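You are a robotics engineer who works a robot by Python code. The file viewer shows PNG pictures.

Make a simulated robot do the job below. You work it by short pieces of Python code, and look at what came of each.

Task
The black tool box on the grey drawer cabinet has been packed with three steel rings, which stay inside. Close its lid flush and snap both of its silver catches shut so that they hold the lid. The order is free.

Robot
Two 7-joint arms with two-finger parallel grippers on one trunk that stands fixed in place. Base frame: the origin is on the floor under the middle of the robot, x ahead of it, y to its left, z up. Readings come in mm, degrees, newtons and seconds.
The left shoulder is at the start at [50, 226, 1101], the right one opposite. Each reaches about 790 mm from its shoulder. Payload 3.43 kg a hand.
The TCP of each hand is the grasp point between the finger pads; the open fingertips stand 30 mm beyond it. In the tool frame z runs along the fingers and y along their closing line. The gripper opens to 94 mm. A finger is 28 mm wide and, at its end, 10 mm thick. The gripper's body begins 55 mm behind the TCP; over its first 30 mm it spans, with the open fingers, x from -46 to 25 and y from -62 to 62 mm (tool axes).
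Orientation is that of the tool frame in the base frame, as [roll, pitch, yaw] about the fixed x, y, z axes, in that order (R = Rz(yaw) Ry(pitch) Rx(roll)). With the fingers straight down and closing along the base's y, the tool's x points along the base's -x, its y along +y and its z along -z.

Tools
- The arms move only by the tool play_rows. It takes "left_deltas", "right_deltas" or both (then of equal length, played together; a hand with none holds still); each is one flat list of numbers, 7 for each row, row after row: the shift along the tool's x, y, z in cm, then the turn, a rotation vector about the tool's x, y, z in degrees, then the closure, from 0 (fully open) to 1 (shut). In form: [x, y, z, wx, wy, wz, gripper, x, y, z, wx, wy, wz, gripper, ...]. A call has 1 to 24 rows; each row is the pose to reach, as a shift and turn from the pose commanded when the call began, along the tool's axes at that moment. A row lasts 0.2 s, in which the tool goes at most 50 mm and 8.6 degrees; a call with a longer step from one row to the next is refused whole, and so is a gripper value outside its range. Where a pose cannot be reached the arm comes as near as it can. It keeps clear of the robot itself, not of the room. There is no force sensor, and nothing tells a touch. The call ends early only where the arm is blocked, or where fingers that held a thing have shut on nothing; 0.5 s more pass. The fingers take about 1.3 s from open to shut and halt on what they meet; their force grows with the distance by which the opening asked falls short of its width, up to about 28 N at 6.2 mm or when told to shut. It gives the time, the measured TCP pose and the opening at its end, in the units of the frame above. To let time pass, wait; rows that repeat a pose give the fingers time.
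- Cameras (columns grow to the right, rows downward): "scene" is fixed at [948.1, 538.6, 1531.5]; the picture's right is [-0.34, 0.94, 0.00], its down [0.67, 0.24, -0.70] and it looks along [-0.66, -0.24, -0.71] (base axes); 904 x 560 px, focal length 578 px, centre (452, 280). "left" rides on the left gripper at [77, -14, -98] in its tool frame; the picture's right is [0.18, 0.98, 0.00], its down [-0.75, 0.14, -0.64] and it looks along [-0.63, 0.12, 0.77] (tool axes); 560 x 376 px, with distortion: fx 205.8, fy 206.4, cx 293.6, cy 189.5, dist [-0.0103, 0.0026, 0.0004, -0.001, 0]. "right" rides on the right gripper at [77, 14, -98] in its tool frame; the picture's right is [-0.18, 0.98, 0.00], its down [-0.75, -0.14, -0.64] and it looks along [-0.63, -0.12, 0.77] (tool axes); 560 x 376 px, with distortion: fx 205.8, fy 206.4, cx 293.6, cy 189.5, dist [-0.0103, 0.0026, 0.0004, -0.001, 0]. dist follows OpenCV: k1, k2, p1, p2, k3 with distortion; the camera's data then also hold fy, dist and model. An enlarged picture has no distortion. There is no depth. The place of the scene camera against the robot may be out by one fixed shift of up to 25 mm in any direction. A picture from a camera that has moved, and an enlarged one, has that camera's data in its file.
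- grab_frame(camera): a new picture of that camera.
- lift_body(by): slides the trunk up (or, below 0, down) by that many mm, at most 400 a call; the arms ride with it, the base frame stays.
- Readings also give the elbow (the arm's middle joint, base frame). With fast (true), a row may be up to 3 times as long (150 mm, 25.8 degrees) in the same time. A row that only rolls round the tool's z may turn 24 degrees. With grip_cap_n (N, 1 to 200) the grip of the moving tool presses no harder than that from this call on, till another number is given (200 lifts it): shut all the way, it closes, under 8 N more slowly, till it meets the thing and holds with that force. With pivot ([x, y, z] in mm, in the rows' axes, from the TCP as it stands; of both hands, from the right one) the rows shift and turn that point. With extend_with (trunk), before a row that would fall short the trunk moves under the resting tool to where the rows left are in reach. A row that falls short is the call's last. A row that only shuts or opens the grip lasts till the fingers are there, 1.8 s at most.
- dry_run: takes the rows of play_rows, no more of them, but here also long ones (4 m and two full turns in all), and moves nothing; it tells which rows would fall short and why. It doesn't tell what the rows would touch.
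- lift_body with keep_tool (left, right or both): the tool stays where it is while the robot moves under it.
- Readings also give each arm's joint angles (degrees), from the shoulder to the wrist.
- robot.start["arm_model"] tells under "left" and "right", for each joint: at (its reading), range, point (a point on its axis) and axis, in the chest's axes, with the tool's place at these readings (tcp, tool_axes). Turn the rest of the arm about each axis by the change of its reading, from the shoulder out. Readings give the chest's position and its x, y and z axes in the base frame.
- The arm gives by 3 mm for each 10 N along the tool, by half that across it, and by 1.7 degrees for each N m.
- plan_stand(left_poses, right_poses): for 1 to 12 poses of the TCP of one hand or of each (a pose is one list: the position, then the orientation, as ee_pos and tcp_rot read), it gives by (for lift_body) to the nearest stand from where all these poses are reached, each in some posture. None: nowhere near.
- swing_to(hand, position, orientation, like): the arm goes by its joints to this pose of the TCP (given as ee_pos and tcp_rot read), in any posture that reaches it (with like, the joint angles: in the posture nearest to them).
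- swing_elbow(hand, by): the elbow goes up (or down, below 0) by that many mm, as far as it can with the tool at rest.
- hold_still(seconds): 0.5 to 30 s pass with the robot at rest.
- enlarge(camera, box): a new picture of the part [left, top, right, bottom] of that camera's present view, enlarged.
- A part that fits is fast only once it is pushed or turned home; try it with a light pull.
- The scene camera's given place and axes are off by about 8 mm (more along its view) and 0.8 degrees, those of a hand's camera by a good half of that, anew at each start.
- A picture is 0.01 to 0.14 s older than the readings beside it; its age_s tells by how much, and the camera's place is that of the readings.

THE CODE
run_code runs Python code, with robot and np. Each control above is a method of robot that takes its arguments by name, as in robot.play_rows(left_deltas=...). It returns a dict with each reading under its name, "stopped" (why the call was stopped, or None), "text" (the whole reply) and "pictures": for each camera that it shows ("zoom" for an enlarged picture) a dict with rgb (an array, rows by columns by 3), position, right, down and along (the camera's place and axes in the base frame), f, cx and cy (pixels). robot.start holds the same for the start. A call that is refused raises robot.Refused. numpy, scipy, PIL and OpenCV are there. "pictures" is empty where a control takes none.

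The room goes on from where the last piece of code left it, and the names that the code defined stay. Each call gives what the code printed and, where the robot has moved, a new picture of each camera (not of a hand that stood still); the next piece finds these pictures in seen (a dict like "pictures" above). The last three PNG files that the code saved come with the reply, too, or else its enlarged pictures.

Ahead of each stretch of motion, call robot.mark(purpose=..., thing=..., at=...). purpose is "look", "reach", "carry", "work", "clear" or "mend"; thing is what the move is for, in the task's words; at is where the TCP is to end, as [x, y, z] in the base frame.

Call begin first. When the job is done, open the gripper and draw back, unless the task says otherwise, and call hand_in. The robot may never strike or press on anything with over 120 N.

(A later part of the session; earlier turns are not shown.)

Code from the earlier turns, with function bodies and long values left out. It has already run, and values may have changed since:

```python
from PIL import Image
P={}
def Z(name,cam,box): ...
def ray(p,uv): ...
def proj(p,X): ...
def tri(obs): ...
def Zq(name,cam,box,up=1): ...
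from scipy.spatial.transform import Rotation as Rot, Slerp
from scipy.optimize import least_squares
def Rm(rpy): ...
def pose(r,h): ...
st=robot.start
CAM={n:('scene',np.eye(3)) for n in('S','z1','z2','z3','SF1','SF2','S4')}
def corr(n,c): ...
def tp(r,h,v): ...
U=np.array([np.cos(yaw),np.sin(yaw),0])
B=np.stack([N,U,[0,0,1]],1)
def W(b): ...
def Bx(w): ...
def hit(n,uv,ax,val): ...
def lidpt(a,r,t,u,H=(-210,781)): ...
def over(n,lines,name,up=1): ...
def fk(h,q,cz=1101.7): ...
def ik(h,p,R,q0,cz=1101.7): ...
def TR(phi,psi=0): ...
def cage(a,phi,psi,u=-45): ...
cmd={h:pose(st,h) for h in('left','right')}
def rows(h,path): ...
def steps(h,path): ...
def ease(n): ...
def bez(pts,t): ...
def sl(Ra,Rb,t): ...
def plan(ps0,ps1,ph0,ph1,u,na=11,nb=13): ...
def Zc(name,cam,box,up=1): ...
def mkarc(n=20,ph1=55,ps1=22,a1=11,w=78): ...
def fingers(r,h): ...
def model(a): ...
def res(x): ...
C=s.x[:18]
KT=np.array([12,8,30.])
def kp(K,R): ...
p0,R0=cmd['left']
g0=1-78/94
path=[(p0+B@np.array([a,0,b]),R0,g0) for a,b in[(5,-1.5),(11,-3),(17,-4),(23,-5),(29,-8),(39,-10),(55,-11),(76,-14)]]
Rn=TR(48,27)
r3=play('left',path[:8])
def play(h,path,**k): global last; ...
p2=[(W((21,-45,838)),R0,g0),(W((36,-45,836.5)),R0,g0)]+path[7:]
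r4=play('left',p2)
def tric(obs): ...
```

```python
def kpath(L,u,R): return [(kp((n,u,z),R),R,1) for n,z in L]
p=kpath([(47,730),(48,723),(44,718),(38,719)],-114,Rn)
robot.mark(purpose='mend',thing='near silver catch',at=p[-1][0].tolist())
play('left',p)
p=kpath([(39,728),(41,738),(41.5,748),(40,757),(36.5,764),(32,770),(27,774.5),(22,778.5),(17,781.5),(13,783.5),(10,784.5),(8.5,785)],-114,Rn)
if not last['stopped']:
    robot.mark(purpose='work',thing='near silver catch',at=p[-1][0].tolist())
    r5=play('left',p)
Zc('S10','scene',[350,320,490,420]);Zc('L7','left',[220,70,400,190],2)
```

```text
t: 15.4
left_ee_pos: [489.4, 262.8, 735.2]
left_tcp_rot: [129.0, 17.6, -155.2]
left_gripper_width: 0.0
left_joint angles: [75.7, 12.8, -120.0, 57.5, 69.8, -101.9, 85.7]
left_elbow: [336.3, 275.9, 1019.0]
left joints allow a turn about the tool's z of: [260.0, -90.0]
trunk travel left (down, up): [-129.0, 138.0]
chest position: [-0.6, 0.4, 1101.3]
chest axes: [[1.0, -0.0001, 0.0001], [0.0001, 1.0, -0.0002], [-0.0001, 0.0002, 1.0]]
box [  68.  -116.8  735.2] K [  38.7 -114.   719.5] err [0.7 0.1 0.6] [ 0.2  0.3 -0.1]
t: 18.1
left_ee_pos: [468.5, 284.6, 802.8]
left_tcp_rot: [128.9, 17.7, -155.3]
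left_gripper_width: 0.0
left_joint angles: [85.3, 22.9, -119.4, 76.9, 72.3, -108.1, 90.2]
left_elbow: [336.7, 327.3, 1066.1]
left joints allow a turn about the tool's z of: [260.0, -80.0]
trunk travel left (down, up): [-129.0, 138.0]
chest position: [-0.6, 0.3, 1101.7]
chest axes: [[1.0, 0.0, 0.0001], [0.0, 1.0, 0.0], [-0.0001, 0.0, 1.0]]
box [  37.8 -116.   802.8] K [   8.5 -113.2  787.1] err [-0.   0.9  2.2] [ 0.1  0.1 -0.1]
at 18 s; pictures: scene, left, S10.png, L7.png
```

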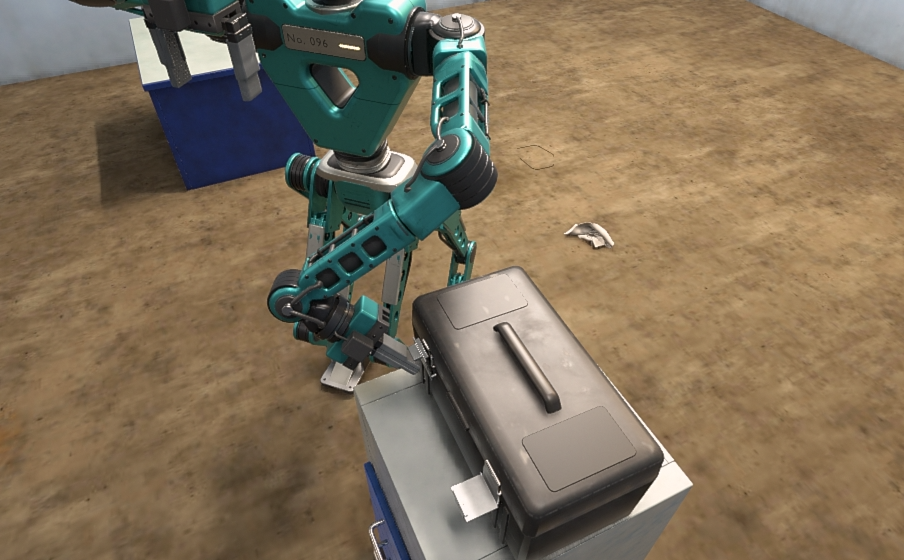

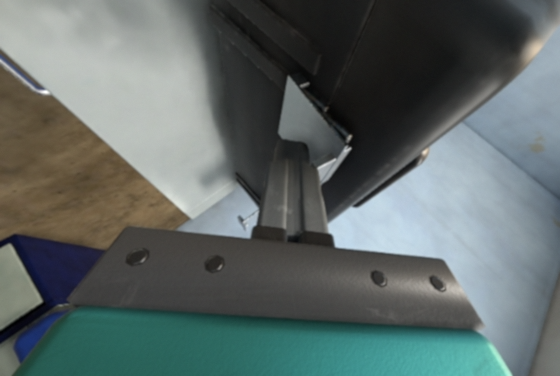

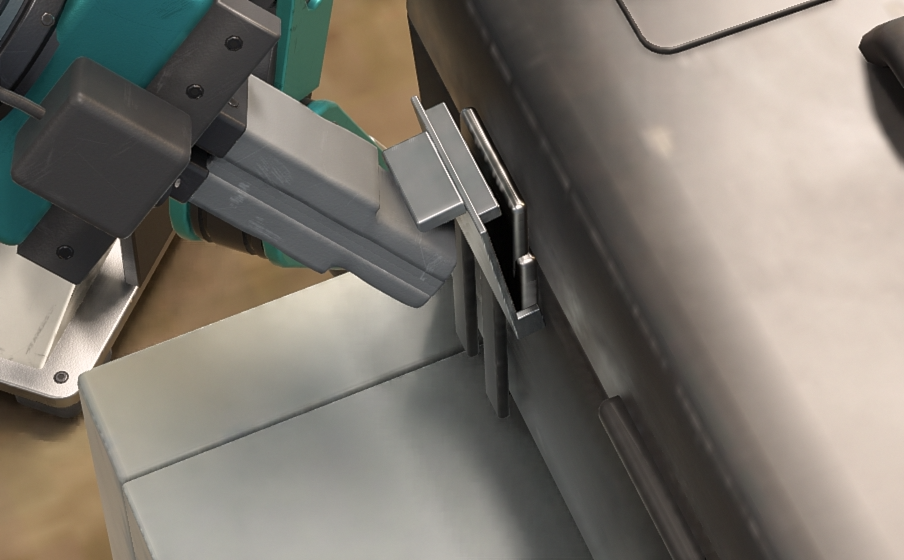

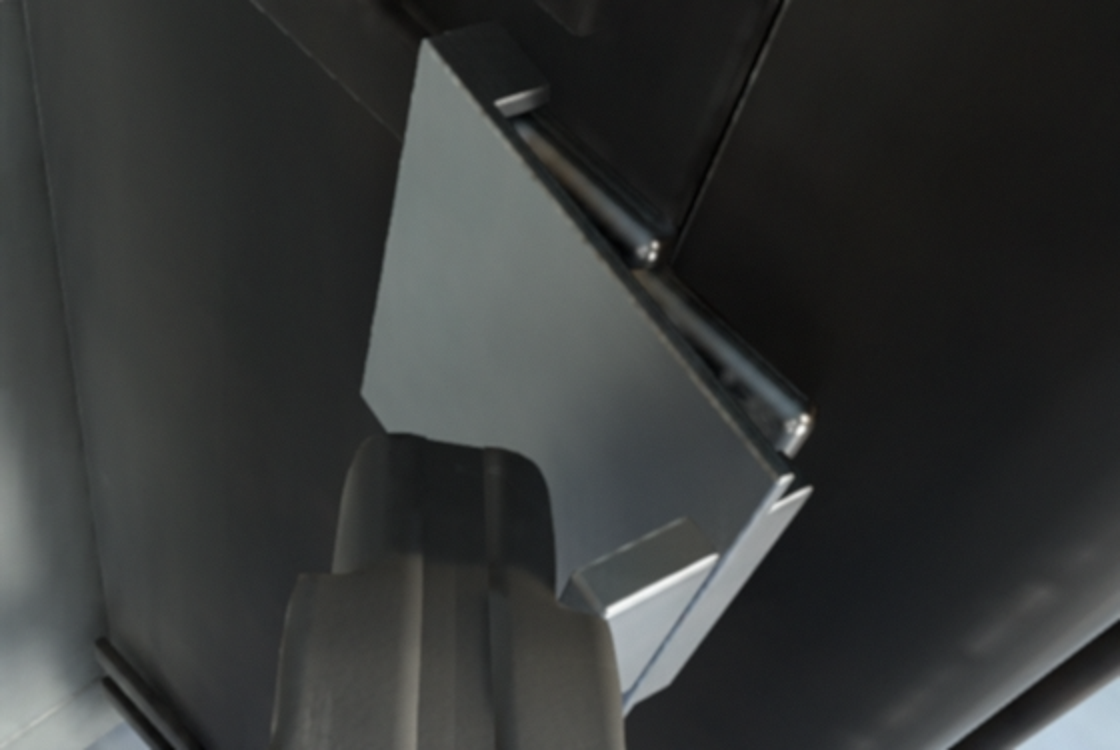

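```python
for k,o in dict(ftop1=dict(S10=(415,97),L7=(790,475)),hook1=dict(S10=(444,102),L7=(812,487)),tabo=dict(S10=(383,150),L7=(607,616)),tabi=dict(S10=(425,131),L7=(717,553)),ltop1=dict(S10=(468,110),L7=(805,422)),fbot2=dict(S10=(516,338),L7=(362,392))).items():print(k,*tric(o))
Zc('S11','scene',[430,440,560,560])
print(hit('S10',(517,318),2,761),hit('S8',(509,332),2,761),hit('z1',(444,338),2,761))
print(fk('left',last['left_joint angles'])[2])
def TZ(yaw,pitch,roll=0):
    y_,p_=np.radians([yaw,pitch]);z=np.array([np.cos(y_)*np.cos(p_),np.sin(y_)*np.cos(p_),-np.sin(p_)]);y=np.array([-np.sin(y_),np.cos(y_),0])
    return np.stack([np.cross(y,z),y,z],1)@Rot.from_euler('z',roll,degrees=True).as_matrix()
for cz in(1101,980):
  for b,yw,pt in[((-100,-160,835),70,50),((-140,-160,835),70,45),((-140,-160,835),70,35),((-60,-160,835),70,45),((-225,-175,810),60,35)]:
    R=TZ(yw,pt);p=W(b)-30*R[:,2];q2,e=ik('right',p,R,np.array([90,-10,-60,40,60,-40,30.]),cz);print(cz,b,p,yw,pt,q2,round(e,1),fk('right',q2,cz)[2][[3,5]].tolist())
```

```text
ftop1 [   8.1 -137.9  809.7] [0.5, 0.5]
hook1 [   1.9 -131.9  810.8] [0.4, 0.4]
tabo [  23.  -126.1  807. ] [0.1, 0.1]
tabi [  10.2 -126.2  808.8] [0.4, 0.4]
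ltop1 [  -4.5 -130.5  805.3] [0.3, 0.3]
fbot2 [  1.4 -86.8 755. ] [0.4, 0.4]
[  0.3 -88.8 761. ] [  4.3 -85.4 761. ] [  7.4 -84.7 761. ]
[[  50.   161.2 1101.7]
 [  50.   225.6 1101.7]
 [ 133.7  261.  1094.9]
 [ 334.9  327.7 1068.5]
 [ 398.3  273.8 1020.4]
 [ 497.8  135.   916.3]
 [ 489.4  178.3  883.4]]
1101 (-100, -160, 835) [333.1 332.3 858. ] 70 50 [ 67.5 -23.  -90.   72.7  48.3 -54.9  30.8] 9.2 [[301.15442079081095, -88.51444329892647, 997.0063842584027], [292.58434920831473, 206.06055045894092, 1000.3937987495591]]
1101 (-140, -160, 835) [304.1 358.6 856.2] 70 45 [ 60.9 -23.  -90.   76.2  37.1 -51.7  34.9] 22.7 [[287.42051151416956, -88.51444811234259, 968.6190454563774], [263.32514677257745, 204.91731450062613, 981.905301914089]]
1101 (-140, -160, 835) [302.9 355.5 852.2] 70 35 [ 54.9 -23.  -90.   76.   24.6 -47.2  38.3] 3.6 [[272.45304668469134, -88.51443265151747, 944.7698667061294], [250.64671324300176, 205.0133645388367, 959.7798587494453]]
1101 (-60, -160, 835) [360.9 302.3 856.2] 70 45 [ 70.1 -16.9 -92.6  76.7  48.1 -48.8  33. ] 0.0 [[317.61873246663515, -118.35400812861185, 1003.203167933696], [314.89109917522234, 176.08180859752912, 990.5755845505071]]
1101 (-225, -175, 810) [228.1 406.5 827.2] 60 35 [ 31.7 -23.  -90.   80.   -3.1 -48.4  44.1] 59.7 [[192.90336700554255, -88.51445509949872, 869.7601983131129], [168.09844128070603, 202.43694236043632, 909.6594510635261]]
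980 (-100, -160, 835) [333.1 332.3 858. ] 70 50 [ 94.8 -23.  -90.   76.2  72.1 -53.4  36.5] 10.1 [[320.8907490712142, -88.51446856545704, 1002.6146786570172], [293.67646719393747, 204.93753020041083, 1000.3685678418485]]
980 (-140, -160, 835) [304.1 358.6 856.2] 70 45 [ 90.6 -23.  -90.   81.4  60.7 -49.8  44.4] 26.2 [[321.81534799909394, -88.51445673224157, 983.1040608263922], [268.1007798029092, 201.26788784887606, 982.4421088546826]]
980 (-140, -160, 835) [302.9 355.5 852.2] 70 35 [ 83.9 -23.  -90.   83.9  44.4 -48.9  51.1] 9.4 [[320.29665220627317, -88.51446366156793, 951.1392970552296], [254.25410345347726, 198.62366292868796, 958.1679545503059]]
980 (-60, -160, 835) [360.9 302.3 856.2] 70 45 [ 84.4 -17.4 -83.2  80.8  60.7 -58.   32.5] 0.0 [[332.84233007149555, -115.8781429143808, 954.5659019600823], [314.88762591266436, 176.08167102467678, 990.5741825045811]]
980 (-225, -175, 810) [228.1 406.5 827.2] 60 35 [ 62.1 -23.  -90.   92.   19.5 -54.6  57.2] 78.1 [[290.30161469479566, -88.51445534862023, 852.9238329797855], [196.44640348785046, 186.4363584842992, 902.4485402491143]]
at 18 s; pictures: S11.png
```

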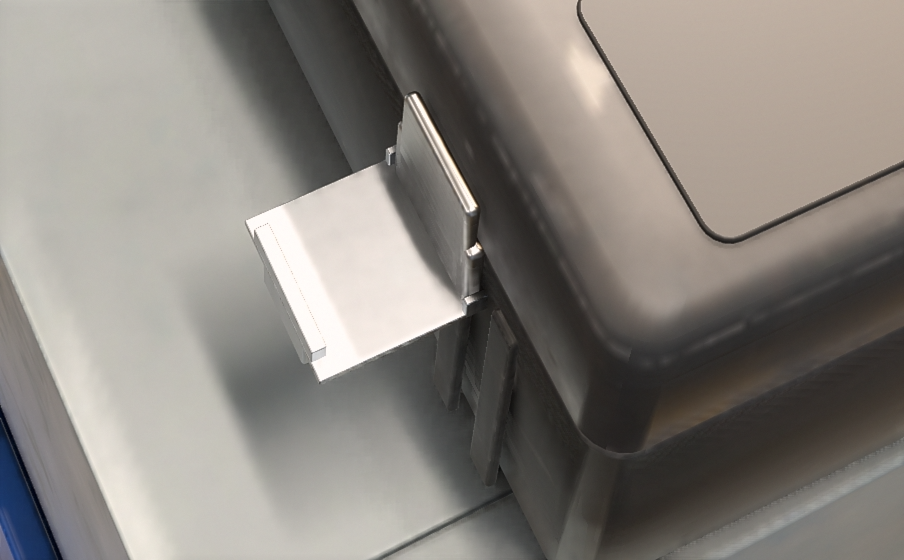

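```python
from scipy.spatial.distance import cdist
G=[(0,0,z,15) for z in(18,0,-20,-40)]+[(x,y,z,16) for x in(-11,11) for y in(-48,-24,0,24,48) for z in(-70,-95)]+[(-30,0,-80,24),(82,-15,-106,22),(50,-8,-120,12),(0,0,-125,40),(0,0,-160,38),(0,0,-190,42)]
G=np.array(G,float)
def spheres(h,q,cz=1101.7):
    p,R,J=fk(h,q,cz);S=[np.c_[p+G[:,:3]@R.T,G[:,3]]]
    S.append(np.array([list(J[1]+(J[3]-J[1])*t)+[45] for t in np.linspace(0,1,8)]+[list(J[3])+[55]]+[list(J[3]+(J[5]-J[3])*t)+[36] for t in np.linspace(0,1,9)]))
    return np.vstack(S)
def gap(A,Bb): return (cdist(A[:,:3],Bb[:,:3])-A[:,3:]-Bb[:,3]).min()
def boxgap(S):
    b=Bx(S[4:,:3]);d=np.maximum(0,np.maximum(np.array([-210,-198,600])-b,b-np.array([-3,198,830])));return (np.linalg.norm(d,axis=1)-S[4:,3]).min()
qL=np.array(last['left_joint angles']);SL=[spheres('left',qL)]
for phi,psi in[(48,35),(40,40),(35,40),(30,40),(35,45),(30,35)]:
    R=TR(phi,psi);o=[]
    for K in[(62,80,745),(38,108,725),(3,108,787)]:
        q2,e=ik('left',kp(K,R),R,qL);o.append((round(e,1),round(q2[3]),round(boxgap(spheres('left',q2))),fk('left',q2)[2][3].round().tolist()))
        if (phi,psi)==(30,40):SL.append(spheres('left',q2))
    print(phi,psi,o)
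SLf=np.vstack(SL[1:]);out=[]
for n in(-40,-70,-100,-130):
 for u in(-170,-145,-120):
  for yw in(55,70,85):
   for pt in(25,35,45):
    for ro in(-60,-30,0,30,60):
     R=TZ(yw,pt,ro);p=W((n,u,842))-30*R[:,2];S0=np.c_[p+G[:,:3]@R.T,G[:,3]]
     if gap(S0,SL[0])<12 or boxgap(S0)<10:continue
     q2,e=ik('right',p,R,np.array([80,-15,-80,70,50,-55,40.]))
     if e>1:continue
     S=spheres('right',q2);out.append((round(min(gap(S,SL[0]),gap(S,SLf))),n,u,yw,pt,ro,round(gap(S,SL[0])),round(gap(S,SLf)),round(boxgap(S)),q2.round().tolist()))
for o in sorted(out,reverse=True)[:40]:print(o)
```

```text
48 35 [(np.float64(30.0), 8, 61, [332.0, 226.0, 988.0]), (np.float64(38.5), 8, 32, [328.0, 244.0, 980.0]), (np.float64(6.1), 8, 40, [337.0, 256.0, 1004.0])]
40 40 [(np.float64(7.6), 8, 62, [333.0, 228.0, 988.0]), (np.float64(16.3), 8, 32, [328.0, 247.0, 980.0]), (np.float64(0.0), 39, 33, [333.0, 325.0, 1051.0])]
35 40 [(np.float64(0.1), 15, 60, [337.0, 248.0, 1002.0]), (np.float64(8.1), 8, 31, [329.0, 251.0, 983.0]), (np.float64(0.0), 45, 31, [327.0, 345.0, 1062.0])]
30 40 [(np.float64(0.0), 31, 53, [338.0, 288.0, 1026.0]), (np.float64(0.2), 12, 29, [331.0, 265.0, 992.0]), (np.float64(0.0), 51, 28, [320.0, 363.0, 1071.0])]
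35 45 [(np.float64(0.0), 30, 57, [338.0, 277.0, 1018.0]), (np.float64(0.3), 11, 33, [328.0, 255.0, 981.0]), (np.float64(0.0), 52, 25, [324.0, 354.0, 1067.0])]
30 35 [(np.float64(0.1), 16, 56, [339.0, 258.0, 1011.0]), (np.float64(8.3), 8, 26, [332.0, 259.0, 992.0]), (np.float64(0.0), 43, 33, [325.0, 352.0, 1065.0])]
(28, -130, -170, 55, 25, 0, 82, 28, 57, [47.0, -23.0, -94.0, 81.0, -5.0, -56.0, 63.0])
(26, -130, -170, 55, 25, 60, 80, 26, 58, [36.0, -23.0, -86.0, 81.0, -10.0, -55.0, 110.0])
(22, -130, -170, 55, 25, 30, 82, 22, 56, [43.0, -23.0, -91.0, 81.0, -7.0, -56.0, 88.0])
(15, -130, -170, 70, 25, 60, 81, 15, 42, [32.0, -19.0, -76.0, 82.0, 10.0, -44.0, 79.0])
(14, -100, -170, 55, 25, 60, 82, 14, 58, [30.0, -20.0, -78.0, 84.0, -10.0, -53.0, 99.0])
(14, -130, -170, 70, 25, 0, 80, 14, 43, [52.0, -17.0, -93.0, 82.0, 10.0, -40.0, 49.0])
(12, -40, -170, 70, 25, 30, 23, 12, 53, [46.0, -6.0, -79.0, 88.0, 22.0, -38.0, 54.0])
(12, -40, -170, 55, 25, 30, 44, 12, 59, [41.0, -10.0, -81.0, 90.0, -1.0, -51.0, 75.0])
(12, -100, -170, 55, 25, 0, 84, 12, 57, [54.0, -19.0, -96.0, 84.0, -2.0, -55.0, 67.0])
(11, -40, -170, 70, 25, 0, 27, 11, 54, [55.0, -5.0, -88.0, 88.0, 20.0, -35.0, 39.0])
(11, -130, -170, 55, 25, -30, 82, 11, 63, [47.0, -23.0, -94.0, 81.0, -5.0, -56.0, 33.0])
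(10, -70, -170, 55, 25, -30, 57, 10, 63, [64.0, -16.0, -103.0, 87.0, 2.0, -53.0, 48.0])
(10, -130, -170, 70, 25, 30, 83, 10, 41, [42.0, -18.0, -84.0, 82.0, 10.0, -42.0, 63.0])
(10, -130, -170, 55, 25, -60, 81, 10, 63, [47.0, -23.0, -94.0, 81.0, -5.0, -56.0, 3.0])
(9, -70, -170, 85, 25, 30, 24, 9, 31, [57.0, -7.0, -87.0, 81.0, 54.0, -26.0, 33.0])
(9, -100, -170, 55, 25, 30, 82, 9, 56, [42.0, -18.0, -88.0, 84.0, -6.0, -54.0, 83.0])
(8, -40, -170, 55, 25, -30, 44, 8, 63, [64.0, -11.0, -101.0, 90.0, 3.0, -51.0, 45.0])
(7, -70, -170, 70, 25, 30, 50, 7, 42, [44.0, -10.0, -80.0, 87.0, 18.0, -40.0, 57.0])
(7, -70, -170, 70, 25, -30, 25, 7, 55, [64.0, -9.0, -98.0, 87.0, 13.0, -35.0, 29.0])
(7, -100, -145, 55, 25, 0, 74, 7, 39, [54.0, -22.0, -95.0, 77.0, 0.0, -51.0, 66.0])
(6, -40, -170, 55, 25, 0, 45, 6, 60, [53.0, -10.0, -91.0, 90.0, 1.0, -51.0, 60.0])
(6, -70, -170, 55, 25, 30, 69, 6, 56, [41.0, -14.0, -84.0, 87.0, -4.0, -53.0, 79.0])
(6, -100, -145, 55, 25, 60, 74, 6, 34, [33.0, -23.0, -77.0, 77.0, -8.0, -50.0, 99.0])
(5, -100, -145, 55, 25, 30, 73, 5, 34, [44.0, -22.0, -86.0, 77.0, -4.0, -51.0, 83.0])
(5, -100, -170, 55, 25, -30, 72, 5, 63, [65.0, -21.0, -105.0, 84.0, 3.0, -55.0, 51.0])
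(5, -130, -145, 70, 25, 60, 73, 5, 20, [34.0, -23.0, -75.0, 75.0, 12.0, -41.0, 77.0])
(5, -130, -145, 70, 25, 30, 75, 5, 20, [44.0, -21.0, -83.0, 75.0, 13.0, -39.0, 61.0])
(5, -130, -145, 70, 25, 0, 70, 5, 30, [54.0, -21.0, -92.0, 75.0, 13.0, -37.0, 46.0])
(4, -70, -170, 85, 25, 0, 22, 4, 39, [68.0, -8.0, -99.0, 81.0, 48.0, -17.0, 23.0])
(4, -70, -170, 55, 25, 0, 70, 4, 57, [53.0, -14.0, -94.0, 87.0, -1.0, -53.0, 64.0])
(4, -100, -170, 85, 25, -30, 12, 4, 45, [73.0, -13.0, -106.0, 80.0, 32.0, -15.0, 17.0])
(3, -100, -170, 70, 25, 30, 67, 3, 41, [43.0, -14.0, -82.0, 85.0, 14.0, -41.0, 60.0])
(3, -100, -170, 70, 25, 0, 64, 3, 43, [53.0, -13.0, -91.0, 85.0, 13.0, -39.0, 46.0])
(3, -130, -170, 85, 25, 30, 67, 3, 22, [53.0, -15.0, -87.0, 78.0, 42.0, -29.0, 41.0])
(3, -130, -170, 85, 25, 0, 60, 3, 31, [62.0, -15.0, -96.0, 78.0, 39.0, -23.0, 27.0])
(2, -40, -145, 70, 25, 30, 19, 2, 34, [48.0, -9.0, -79.0, 81.0, 26.0, -35.0, 52.0])
(2, -40, -145, 55, 25, -30, 27, 2, 43, [64.0, -14.0, -100.0, 83.0, 5.0, -47.0, 44.0])
(2, -40, -170, 55, 25, -60, 31, 2, 63, [75.0, -14.0, -110.0, 90.0, 5.0, -50.0, 30.0])
(2, -70, -145, 70, 25, 30, 34, 2, 21, [47.0, -13.0, -80.0, 80.0, 21.0, -37.0, 55.0])
(2, -70, -145, 55, 25, -30, 47, 2, 43, [65.0, -18.0, -102.0, 80.0, 4.0, -49.0, 47.0])
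at 18 s; pictures: none, as the robot has not moved
```

```python
Rf=TR(35,47)
SL=[spheres('left',qL)];q=qL
for K,t in[((40,-100,785),.1),((45,-30,780),.5),((45,40,765),.9),((38,75,742),1),((25,100,727),1),((28,104,760),1),((10,108,787),1)]:
    R=sl(Rn,Rf,t);q,e=ik('left',kp(K,R),R,q);SL.append(spheres('left',q));print(K,round(e,1),q,fk('left',q)[2][3],round(boxgap(SL[-1])))
SLf=np.vstack(SL[1:])
def spheresO(q):
    p,R,_=fk('right',q);F=np.array([(0,y,z) for y in(-54,54) for z in(18,-10,-40,-65)])
    return np.vstack([spheres('right',q),np.c_[p+F@R.T,np.full(8,15)]])
for n in(-85,-105,-125):
  for u in(-165,-150):
   for yw in(45,52):
    for pt in(10,15,20):
     R=TZ(yw,pt);p=W((n,u,830))-R@np.array([12,0,30.])
     q2,e=ik('right',p,R,np.array([50,-15,-90,80,0,-55,60.]));S=spheresO(q2)
     print(n,u,yw,pt,round(e,1),round(gap(S,SL[0])),round(gap(S,SLf)),q2.round(),fk('right',q2)[2][3].round())
```

```text
(40, -100, 785) 0.0 [  84.4   17.9 -119.4   68.4   70.8 -106.1   86.5] [ 342.2  302.2 1063.5] 75
(45, -30, 780) 0.0 [  85.1   20.1 -122.6   63.9   62.7  -95.7   83. ] [ 339.1  314.3 1066.2] 64
(45, 40, 765) 0.0 [  83.1   21.7 -125.5   56.4   55.   -82.7   81.8] [ 334.8  322.9 1055.5] 44
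(38, 75, 742) 0.0 [  78.6   20.4 -126.1   45.9   53.3  -74.6   79.2] [ 332.5  316.1 1033. ] 32
(25, 100, 727) 0.0 [  74.7   18.8 -125.7   35.6   54.   -68.8   74.8] [ 329.4  308.1 1013.2] 19
(28, 104, 760) 0.0 [  79.6   21.6 -125.6   41.8   54.2  -71.8   74.2] [ 331.7  322.1 1038.2] 23
(10, 108, 787) 0.0 [  84.8   27.4 -126.4   51.8   53.2  -74.3   75.4] [ 324.9  351.3 1065. ] 25
-85 -165 45 10 0.0 57 62 [ 42. -19. -97.  78. -34. -56.  82.] [ 235. -107.  890.]
-85 -165 45 15 0.0 56 52 [ 43. -20. -95.  80. -26. -58.  76.] [ 237. -104.  895.]
-85 -165 45 20 0.0 56 42 [ 44. -21. -94.  80. -18. -60.  71.] [242. -99. 902.]
-85 -165 52 10 0.0 55 61 [ 41. -15. -94.  81. -32. -47.  77.] [ 239. -127.  884.]
-85 -165 52 15 0.0 55 51 [ 43. -16. -93.  82. -22. -49.  71.] [ 245. -122.  892.]
-85 -165 52 20 0.0 54 41 [ 46. -17. -92.  83. -13. -53.  66.] [ 253. -116.  903.]
-85 -150 45 10 0.0 55 55 [ 43. -21. -97.  74. -33. -54.  83.] [235. -98. 896.]
-85 -150 45 15 0.0 55 45 [ 43. -22. -95.  76. -25. -55.  76.] [238. -94. 901.]
-85 -150 45 20 0.0 54 35 [ 45. -23. -93.  76. -17. -58.  71.] [242. -90. 908.]
-85 -150 52 10 0.0 53 55 [ 42. -17. -93.  77. -32. -44.  78.] [ 239. -116.  889.]
-85 -150 52 15 0.0 51 45 [ 44. -18. -92.  78. -22. -47.  71.] [ 245. -112.  898.]
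-85 -150 52 20 0.0 50 35 [ 47. -19. -92.  79. -12. -50.  66.] [ 253. -107.  908.]
-105 -165 45 10 0.0 75 64 [ 41. -22. -99.  76. -34. -57.  83.] [228. -92. 894.]
-105 -165 45 15 0.0 75 54 [ 42. -23. -97.  77. -26. -59.  77.] [230. -89. 898.]
-105 -165 45 20 2.8 73 45 [ 37. -23. -90.  78. -22. -58.  65.] [214. -89. 885.]
-105 -165 52 10 0.0 74 62 [ 41. -18. -96.  79. -33. -48.  79.] [ 233. -112.  887.]
-105 -165 52 15 0.0 73 52 [ 43. -19. -95.  80. -23. -51.  72.] [ 239. -107.  894.]
-105 -165 52 20 0.0 73 42 [ 45. -20. -93.  80. -14. -54.  67.] [ 245. -101.  904.]
-105 -150 45 10 2.6 73 58 [ 33. -23. -90.  72. -40. -50.  75.] [197. -89. 873.]
-105 -150 45 15 6.1 71 49 [ 36. -23. -90.  75. -30. -52.  70.] [209. -89. 881.]
-105 -150 45 20 10.7 68 40 [ 39. -23. -90.  76. -21. -55.  67.] [222. -89. 892.]
-105 -150 52 10 0.0 71 56 [ 42. -20. -95.  75. -32. -46.  80.] [ 233. -102.  893.]
-105 -150 52 15 0.0 70 46 [ 43. -21. -94.  76. -23. -48.  72.] [239. -98. 900.]
-105 -150 52 20 0.0 69 36 [ 46. -22. -93.  76. -13. -51.  67.] [245. -92. 910.]
-125 -165 45 10 5.9 92 70 [ 28. -23. -90.  75. -43. -50.  73.] [178. -89. 862.]
-125 -165 45 15 9.9 89 61 [ 31. -23. -90.  77. -33. -53.  68.] [191. -89. 869.]
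-125 -165 45 20 14.8 87 53 [ 35. -23. -90.  79. -24. -57.  65.] [205. -89. 878.]
-125 -165 52 10 0.0 93 66 [ 41. -21. -98.  76. -33. -50.  80.] [227. -96. 891.]
-125 -165 52 15 0.0 92 56 [ 42. -22. -96.  77. -24. -52.  73.] [231. -92. 897.]
-125 -165 52 20 0.8 92 47 [ 38. -23. -90.  78. -18. -53.  61.] [218. -89. 888.]
-125 -150 45 10 14.5 86 64 [ 31. -23. -90.  73. -41. -48.  74.] [189. -89. 868.]
-125 -150 45 15 18.1 84 55 [ 34. -23. -90.  75. -32. -51.  69.] [201. -89. 875.]
-125 -150 45 20 22.7 82 47 [ 37. -23. -90.  77. -22. -54.  66.] [214. -89. 885.]
-125 -150 52 10 0.1 88 59 [ 36. -23. -92.  72. -36. -44.  75.] [209. -89. 881.]
-125 -150 52 15 3.8 87 50 [ 37. -23. -90.  74. -26. -46.  67.] [212. -89. 884.]
-125 -150 52 20 8.9 84 42 [ 40. -23. -90.  76. -17. -49.  62.] [225. -89. 894.]
at 18 s; pictures: none, as the robot has not moved
```

```python
Zc('S12','scene',[400,255,570,360])
print(tric(dict(R4=(595,152),L4=(779,202))))
print([hit('S7',uv,2,z) for z in(830,) for uv in[(303,120),(428,311),(733,157)]])
print([hit('R4',uv,2,830) for uv in[(595,152)]])
f=robot.grab_frame(camera='right')['pictures']['right'];Image.fromarray(f['rgb']).save('rr.png')
```

```text
(array([-37.7, -99. , 840.4]), [0.7, 0.7])
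[array([-43.4, 101.3, 830. ]), array([-45.6, 178. , 830. ]), array([-169.8,  177. ,  830. ])]
[array([-41.2, -93.4, 830. ])]
at 18 s; pictures: S12.png, rr.png
```

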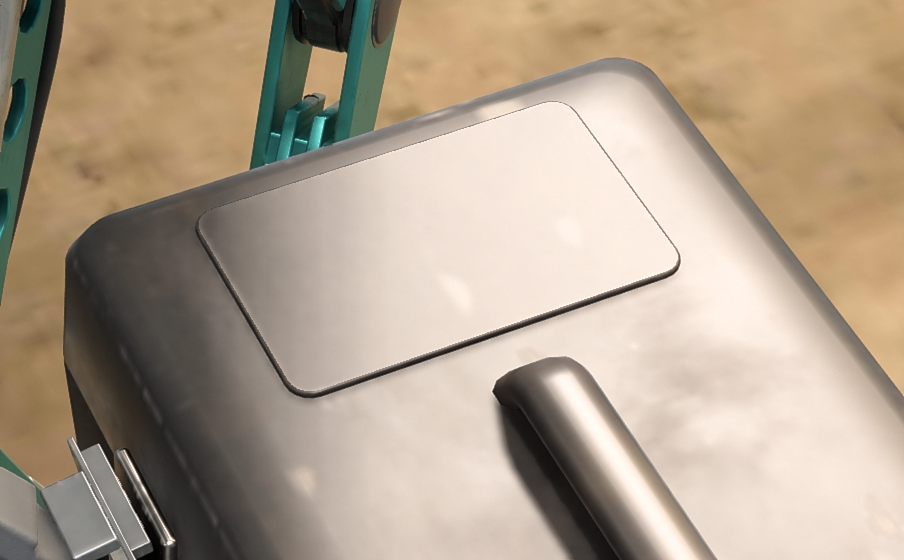

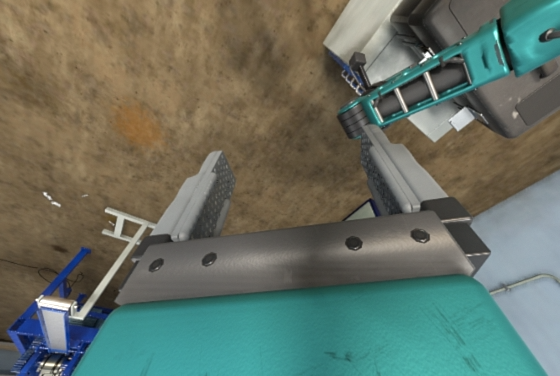

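```python
P['S0']=st['pictures']['scene'];CAM['S0']=('scene',np.eye(3))
for uv in[(322,42),(335,140),(352,178)]:
    o,d=ray(corr('S0',C),uv);print('trunk front',o-d*o[1]/d[1])
Rr=TZ(50,14);FT=np.array([12,0,30.]);pr=W((-102,-160,846))-Rr@FT
p0,R0r=pose(last,'right');print(p0,cmd['right'][0])
def trunkgap(S):
    g=[]
    for lo,hi in[((-100,-170,990),(115,170,1250)),((-100,-110,600),(90,110,990))]:
        d=np.maximum(0,np.maximum(np.array(lo)-S[:,:3],S[:,:3]-np.array(hi)));g.append((np.linalg.norm(d,axis=1)-S[:,3]).min())
    return min(g)
def rpath(c1,c2,k,n=20):
    w0=p0-190*R0r[:,2];w1=pr-190*Rr[:,2];o=[]
    for t in ease(n):
        s=1-(1-t)**k;R=TZ(50*s+22*np.sin(np.pi*t)*t,90-76*s);o.append((bez([w0,c1,c2,w1],t)+190*R[:,2],R,0))
    return o
def chk(pa,verb=False):
    q=np.array(last['right_joint angles']);o=[]
    for p,R,g in pa:
        q,e=ik('right',p,R,q);S=spheresO(q);b=Bx(S[:,:3]);d=np.maximum(0,np.maximum(np.array([-215,-200,600])-b,b-np.array([-3,198,840])))
        o.append((-e,gap(S,SL[0]),trunkgap(np.vstack([S[:len(G)],S[len(G)+7:]])),(np.linalg.norm(d,axis=1)-S[:,3]).min()))
        if verb:print(p,np.array(o[-1]),q.round())
    return np.min(o,0)
for c1,c2,k in[((340,-30,1200),(200,60,930),1.),((320,-60,1180),(200,60,930),1.2),((330,-40,1150),(220,80,925),1.2)]:
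    pa=rpath(c1,c2,k,22);print(steps('right',pa),chk(pa),robot.dry_run(right_deltas=rows('right',pa))['text'])
chk(pa,True)
```

```text
trunk front [ 102.2    0.  1099.9]
trunk front [110.8   0.  913.8]
trunk front [ 69.1   0.  797.3]
[ 407.5   28.9 1197.2] [ 407.5   29.  1197.1]
(np.float64(38.26664187775055), np.float64(6.7451553063367955)) [-0.  11.7 67.4 -8.3] right hand would fall short: row 22 (row 22: the arm would meet the robot's body; short by 4.0 mm and 1.0 degrees; another posture of the arm reaches the last pose; with extend_with the robot looks for a place from which the rows are in reach)
(np.float64(38.692365885542934), np.float64(7.18703332627405)) [-0.  22.7 66.2  1.2] every row is in reach
(np.float64(38.085498643094006), np.float64(7.18703332627405)) [-0.  14.2 75.5 -1.4] every row is in reach
[ 408.9   25.8 1186. ] [ -0.  181.1 153.2 357.3] [ 118.    4.  -75.   70.  111. -113.   73.]
[ 410.4   22.  1169.1] [ -0.  171.2 160.4 344.4] [ 117.    6.  -76.   75.  109. -111.   73.]
[ 412.1   18.6 1147.4] [ -0.  156.9 168.7 327.7] [ 115.    8.  -77.   81.  106. -107.   73.]
[ 413.6   16.9 1121.9] [ -0.  139.9 177.2 307.6] [ 112.   11.  -78.   88.  102. -103.   73.]
[ 414.7   18.3 1093.8] [ -0.  120.9 177.2 284.4] [110.  13. -80.  95.  97. -99.  73.]
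[ 414.6   23.8 1064.1] [ -0.   98.5 174.  258.1] [107.  14. -82. 101.  91. -94.  73.]
[ 413.    34.4 1033.8] [ -0.   76.  170.7 228.8] [104.  15. -84. 106.  84. -88.  73.]
[ 409.3   50.2 1004.1] [ -0.   56.  167.1 196.8] [102.  14. -87. 110.  76. -83.  74.]
[402.9  71.2 975.7] [ -0.   43.  156.  162.8] [ 98.  12. -91. 113.  66. -78.  75.]
[394.   96.3 949.5] [ -0.   42.4 140.7 128.2] [ 95.  10. -95. 115.  56. -74.  77.]
[382.8 124.3 926.2] [ -0.   27.3 125.6  95.5] [ 91.   7. -98. 115.  45. -70.  80.]
[370.2 153.6 906.3] [ -0.   27.4 111.3  68.9] [  87.    3. -101.  113.   35.  -67.   82.]
[357.3 183.  890.1] [-0.  14.2 98.  51.7] [  84.   -1. -104.  110.   26.  -65.   84.]
[345.3 211.1 877.5] [-0.  15.2 86.4 33.8] [  80.   -5. -106.  107.   17.  -63.   86.]
[335.1 237.  868.7] [-0.  33.8 79.3 19.5] [  77.   -9. -108.  103.   10.  -61.   88.]
[327.3 260.2 863.1] [-0.  39.4 76.2  5.1] [  74.  -12. -109.   99.    4.  -60.   90.]
[322.2 280.3 860.4] [-0.  45.4 75.5 -1.4] [  71.  -15. -110.   94.   -1.  -59.   92.]
[319.5 297.  859.9] [-0.  52.4 75.8 -1.1] [  69.  -18. -110.   90.   -5.  -59.   93.]
[318.6 310.4 860.8] [-0.  58.3 76.2  0.5] [  68.  -20. -111.   87.   -8.  -59.   95.]
[319.1 320.6 862.5] [-0.  62.6 76.6  2.6] [  67.  -22. -111.   84.  -10.  -59.   96.]
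[320.3 327.6 864. ] [-0.  65.3 77.4  4.5] [  63.  -23. -109.   82.  -13.  -59.   94.]
[321.5 331.7 864.9] [-0.  66.5 78.1  5.5] [  60.  -23. -107.   80.  -15.  -58.   90.]
at 18 s; pictures: scene
```

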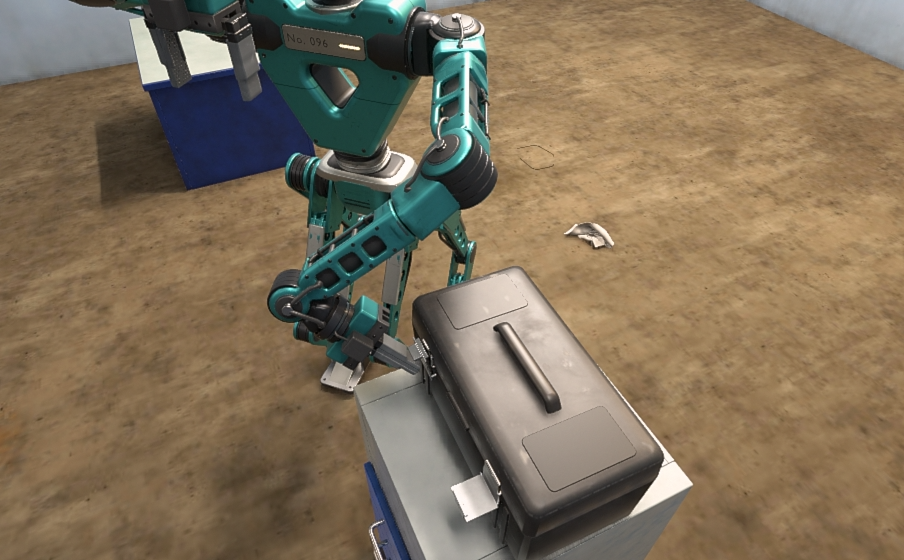

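```python
Rr=TZ(56,14);pr=W((-90,-162,847))-Rr@FT;gr=1-70/94
FG=np.vstack([G[4:],[(0,y,z,15) for y in(-45,45) for z in(18,-10,-40,-65)]])
def rpath(x,n=22):
    w0=p0-190*R0r[:,2];w1=pr-190*Rr[:,2];o=[]
    for t in ease(n):
        s=1-(1-t)**1.25;R=TZ(56*s+x[6]*np.sin(np.pi*t)*t,90-76*s);o.append((bez([w0,x[:3],x[3:6],w1],t)+190*R[:,2],R,gr))
    return o
def gaps(pa):
    o=[]
    for p,R,g in pa:
        S=np.c_[p+FG[:,:3]@R.T,FG[:,3]];b=Bx(S[:,:3]);d=np.maximum(0,np.maximum(np.array([-215,-200,600])-b,b-np.array([-3,198,840])))
        o.append((gap(S,SL[0]),trunkgap(S),(np.linalg.norm(d,axis=1)-S[:,3]).min()))
    return np.array(o)
x00=np.array([320,-40,1150,225,70,950,15.])
def f(x):
    g=gaps(rpath(x));return np.r_[np.maximum(0,np.array([50,70,22])-g)[:-2].ravel(),.08*(x-x00)]
xr=least_squares(f,x00,diff_step=1e-3).x;pa=rpath(xr);print(xr,steps('right',pa));print(gaps(pa).T)
print(robot.dry_run(right_deltas=rows('right',pa+[(pr-[0,0,14],Rr,gr)]))['text'])
```

```text
[ 278.3  -58.4 1132.6  207.6   44.3 1031.3   46.2] (np.float64(37.77651196235054), np.float64(9.151210708320248))
[[187.2 178.  165.4 151.6 136.8 120.1 103.9  90.6  80.7  69.   52.9  49.1
   51.2  60.   67.2  72.8  71.9  71.9  72.6  70.6  66.2  62.4]
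 [188.9 180.9 174.1 167.8 161.8 156.5 152.2 146.6 131.3 117.2 104.6  93.8
   84.8  77.8  72.8  69.6  70.2  74.   79.6  85.8  91.2  95.1]
 [361.2 348.4 332.5 314.  293.2 270.1 244.5 217.  189.3 164.  144.7 128.5
  100.4  80.4  65.1  50.6  38.   28.9  22.2  16.1  10.7   6.5]]
every row is in reach
at 18 s; pictures: scene
```

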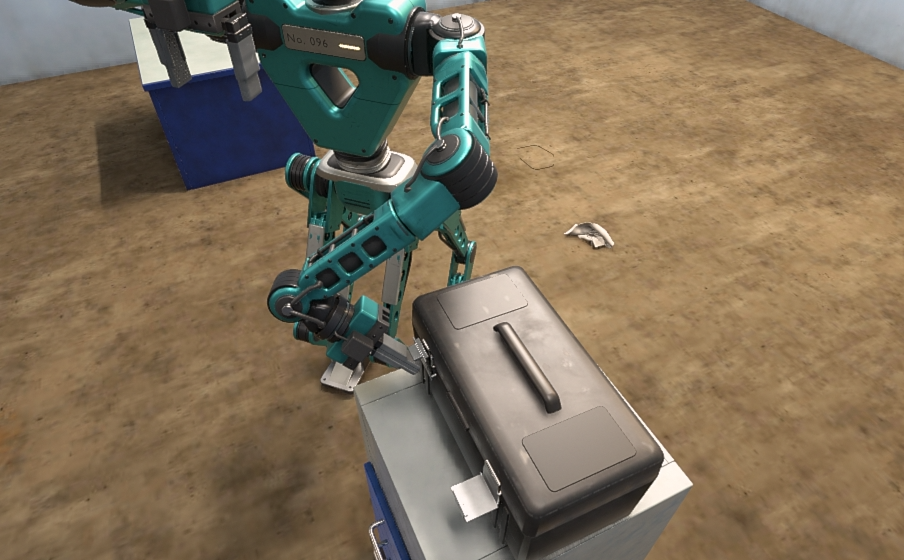

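```python
xr[6]=42;pa=rpath(xr,24);t_=robot.dry_run(right_deltas=rows('right',pa))['text'];print(steps('right',pa),gaps(pa).min(0),t_)
if t_.startswith('every'):
    robot.mark(purpose='reach',thing='lid of the black tool box',at=pa[-1][0].tolist())
    r6=play('right',pa)
    print([Bx(tp(r6,'right',(12,y,30))) for y in(-38,38)],r6['left_ee_pos'])
    Zc('S13','scene',[380,230,570,380])
```

```text
(np.float64(33.99623982510799), np.float64(8.153414924711539)) [46.7 69.4  6.5] every row is in reach
t: 23.2
right_ee_pos: [330.9, 318.6, 865.4]
right_tcp_rot: [-180.0, 76.0, -124.0]
right_gripper_width: 70.0
right_joint angles: [56.5, -16.3, -100.8, 84.3, -16.2, -49.1, 82.1]
right_elbow: [287.3, -122.8, 940.0]
right joints allow a turn about the tool's z of: [70.0, -280.0]
trunk travel left (down, up): [-129.0, 138.0]
chest position: [-0.5, 0.4, 1101.3]
chest axes: [[1.0, 0.0, 0.0], [0.0, 1.0, -0.0001], [0.0, 0.0001, 1.0]]
box [ -83.9 -188.8  865.4] K [ -96.6 -164.5  846.5] err [ 1.2 -1.1 -0.5] [ 0. -0. -0.]
[array([ -51.4, -156. ,  846.5]), array([-126.1, -170.2,  846.5])] [468.6, 284.7, 802.5]
at 23 s; pictures: scene, right, S13.png
```

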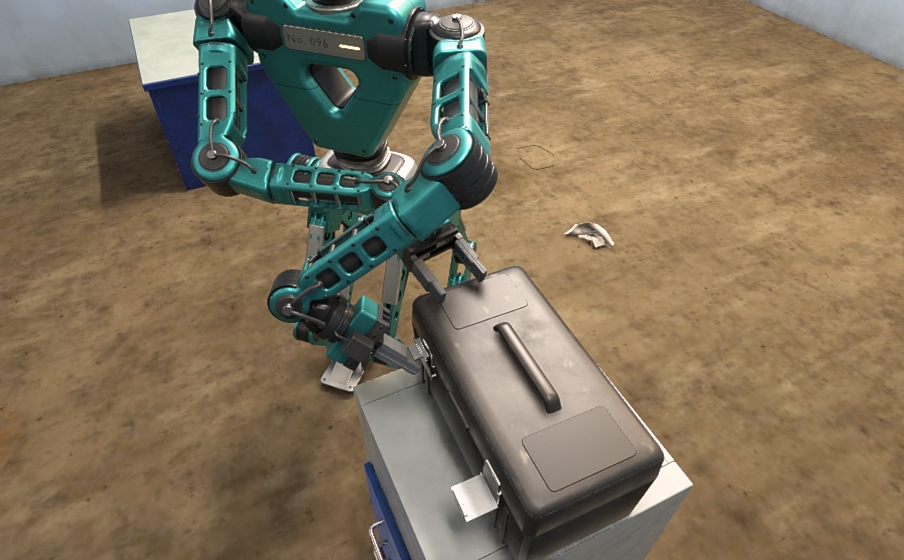

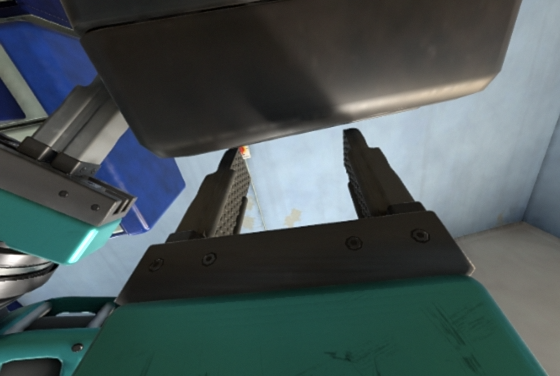

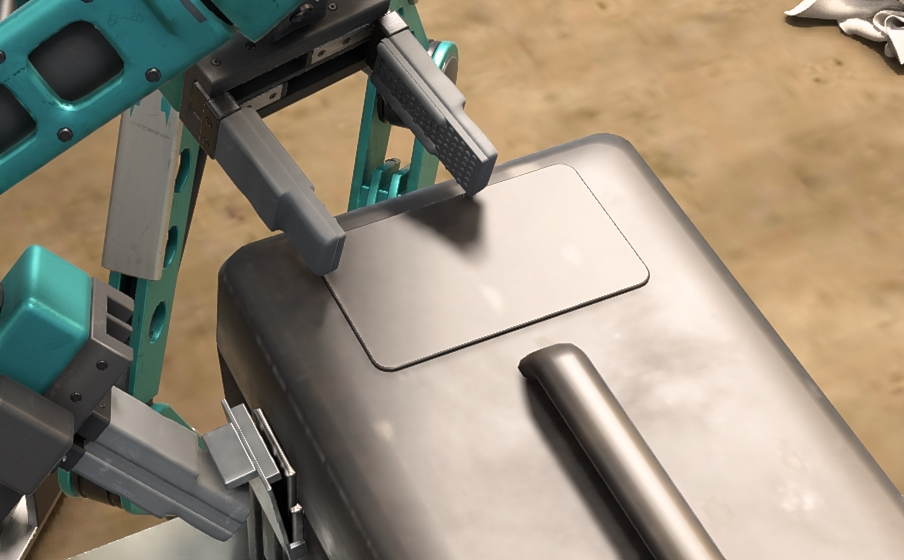

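```python
p=[(pr+U*min(dz,6)*.7-[0,0,dz],Rr,gr) for dz in(4,7.5,10.5,12.5)]
robot.mark(purpose='work',thing='lid of the black tool box',at=p[-1][0].tolist())
r7=play('right',p)
print([Bx(tp(r7,'right',(12,y,30))) for y in(-38,38)],r7['left_ee_pos'])
Zc('S14','scene',[350,320,490,420]);Zc('L8','left',[220,70,400,190],2);Zc('R6','right',[30,20,210,160],2)
```

```text
t: 24.4
right_ee_pos: [333.8, 323.7, 859.8]
right_tcp_rot: [-180.0, 77.0, -123.8]
right_gripper_width: 70.0
right_joint angles: [55.6, -17.0, -101.6, 81.6, -19.0, -47.2, 84.4]
right_elbow: [286.6, -117.2, 935.1]
right joints allow a turn about the tool's z of: [70.0, -280.0]
trunk travel left (down, up): [-129.0, 138.0]
chest position: [-0.4, 0.4, 1101.6]
chest axes: [[1.0, 0.0, 0.0008], [0.0, 1.0, 0.0007], [-0.0008, -0.0007, 1.0]]
box [ -85.4 -183.1  859.8] K [ -98.3 -158.6  841.4] err [-0.3  0.4  6.4] [-0.2 -1.  -0. ]
[array([ -53.1, -149.9,  841.4]), array([-127.8, -164.3,  841.4])] [468.2, 284.3, 802.9]
at 24 s; pictures: scene, right, S14.png, L8.png, R6.png
```

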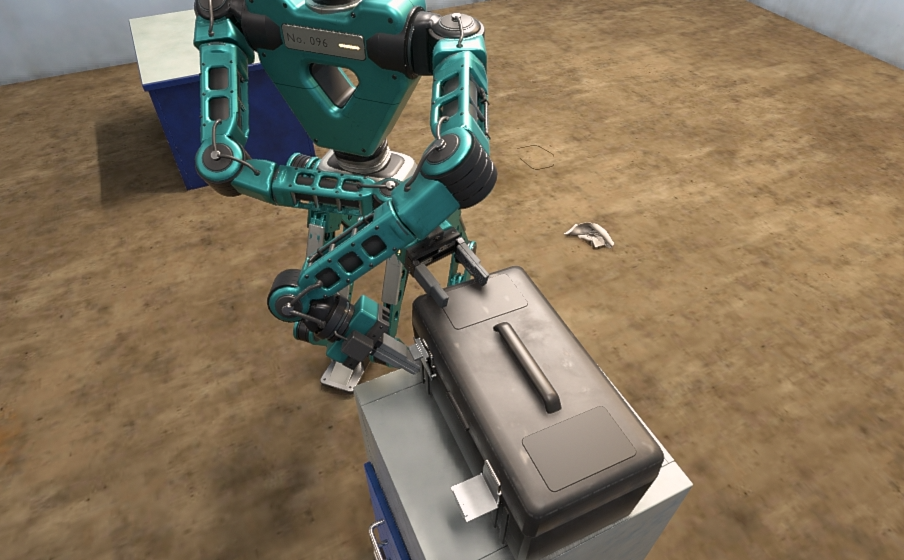

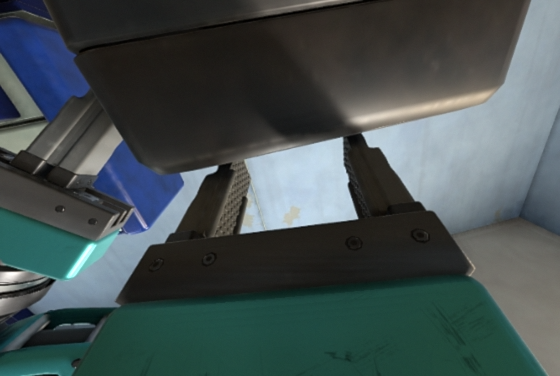

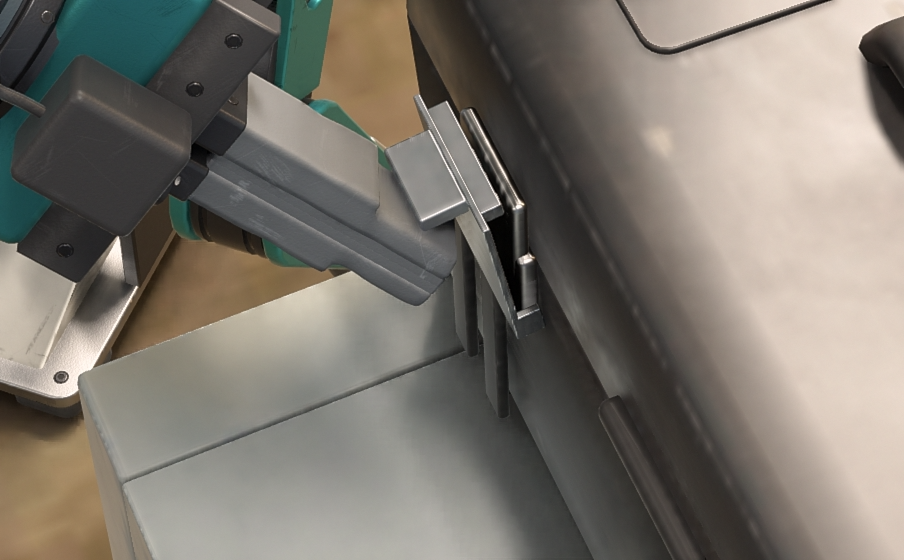

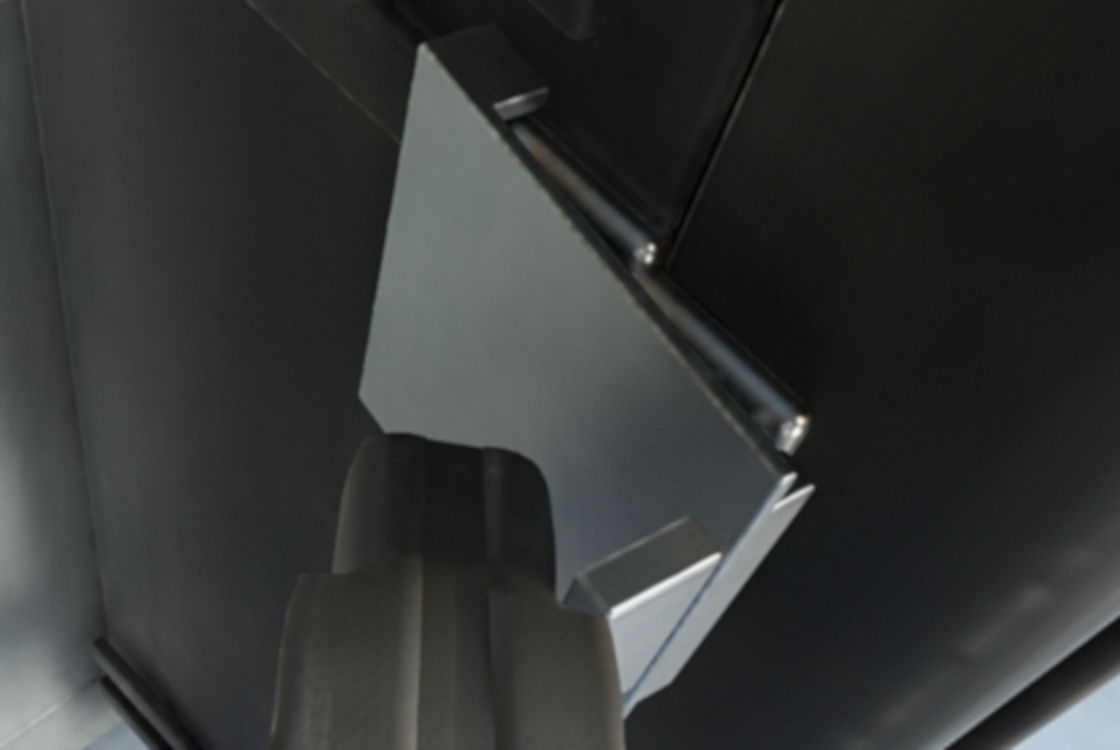

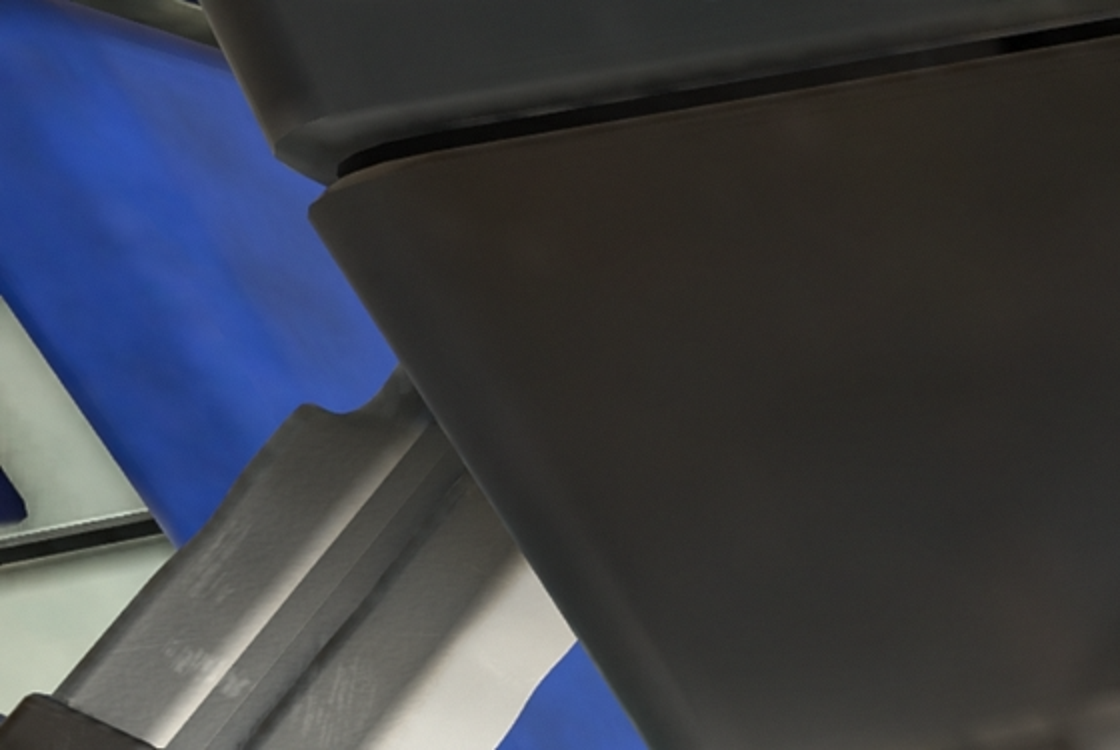

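```python
p=kpath([(6,785.5),(3,786),(.5,786.5),(-1,786.5)],-114,Rn)
robot.mark(purpose='work',thing='near silver catch',at=p[-1][0].tolist())
r8=play('left',p);print(r8['right_ee_pos'],r8['right_tcp_rot'])
Zc('S15','scene',[350,320,490,420]);Zc('L9','left',[220,70,400,190],2)
```

```text
t: 25.4
left_ee_pos: [463.6, 289.3, 803.2]
left_tcp_rot: [129.2, 17.9, -155.4]
left_gripper_width: 0.0
left_joint angles: [85.7, 24.6, -119.4, 79.4, 71.9, -107.8, 91.1]
left_elbow: [333.5, 336.2, 1070.5]
left joints allow a turn about the tool's z of: [260.0, -80.0]
trunk travel left (down, up): [-129.0, 138.0]
chest position: [-1.0, 0.1, 1101.4]
chest axes: [[1.0, 0.0, 0.0], [0.0, 1.0, 0.0008], [0.0, -0.0008, 1.0]]
box [  31.  -116.1  803.2] K [   1.8 -113.2  787.4] err [2.7 0.8 1.1] [ 0.4 -0.1 -0.2]
[333.9, 323.8, 859.7] [-180.0, 77.1, -123.8]
at 25 s; pictures: scene, left, S15.png, L9.png
```

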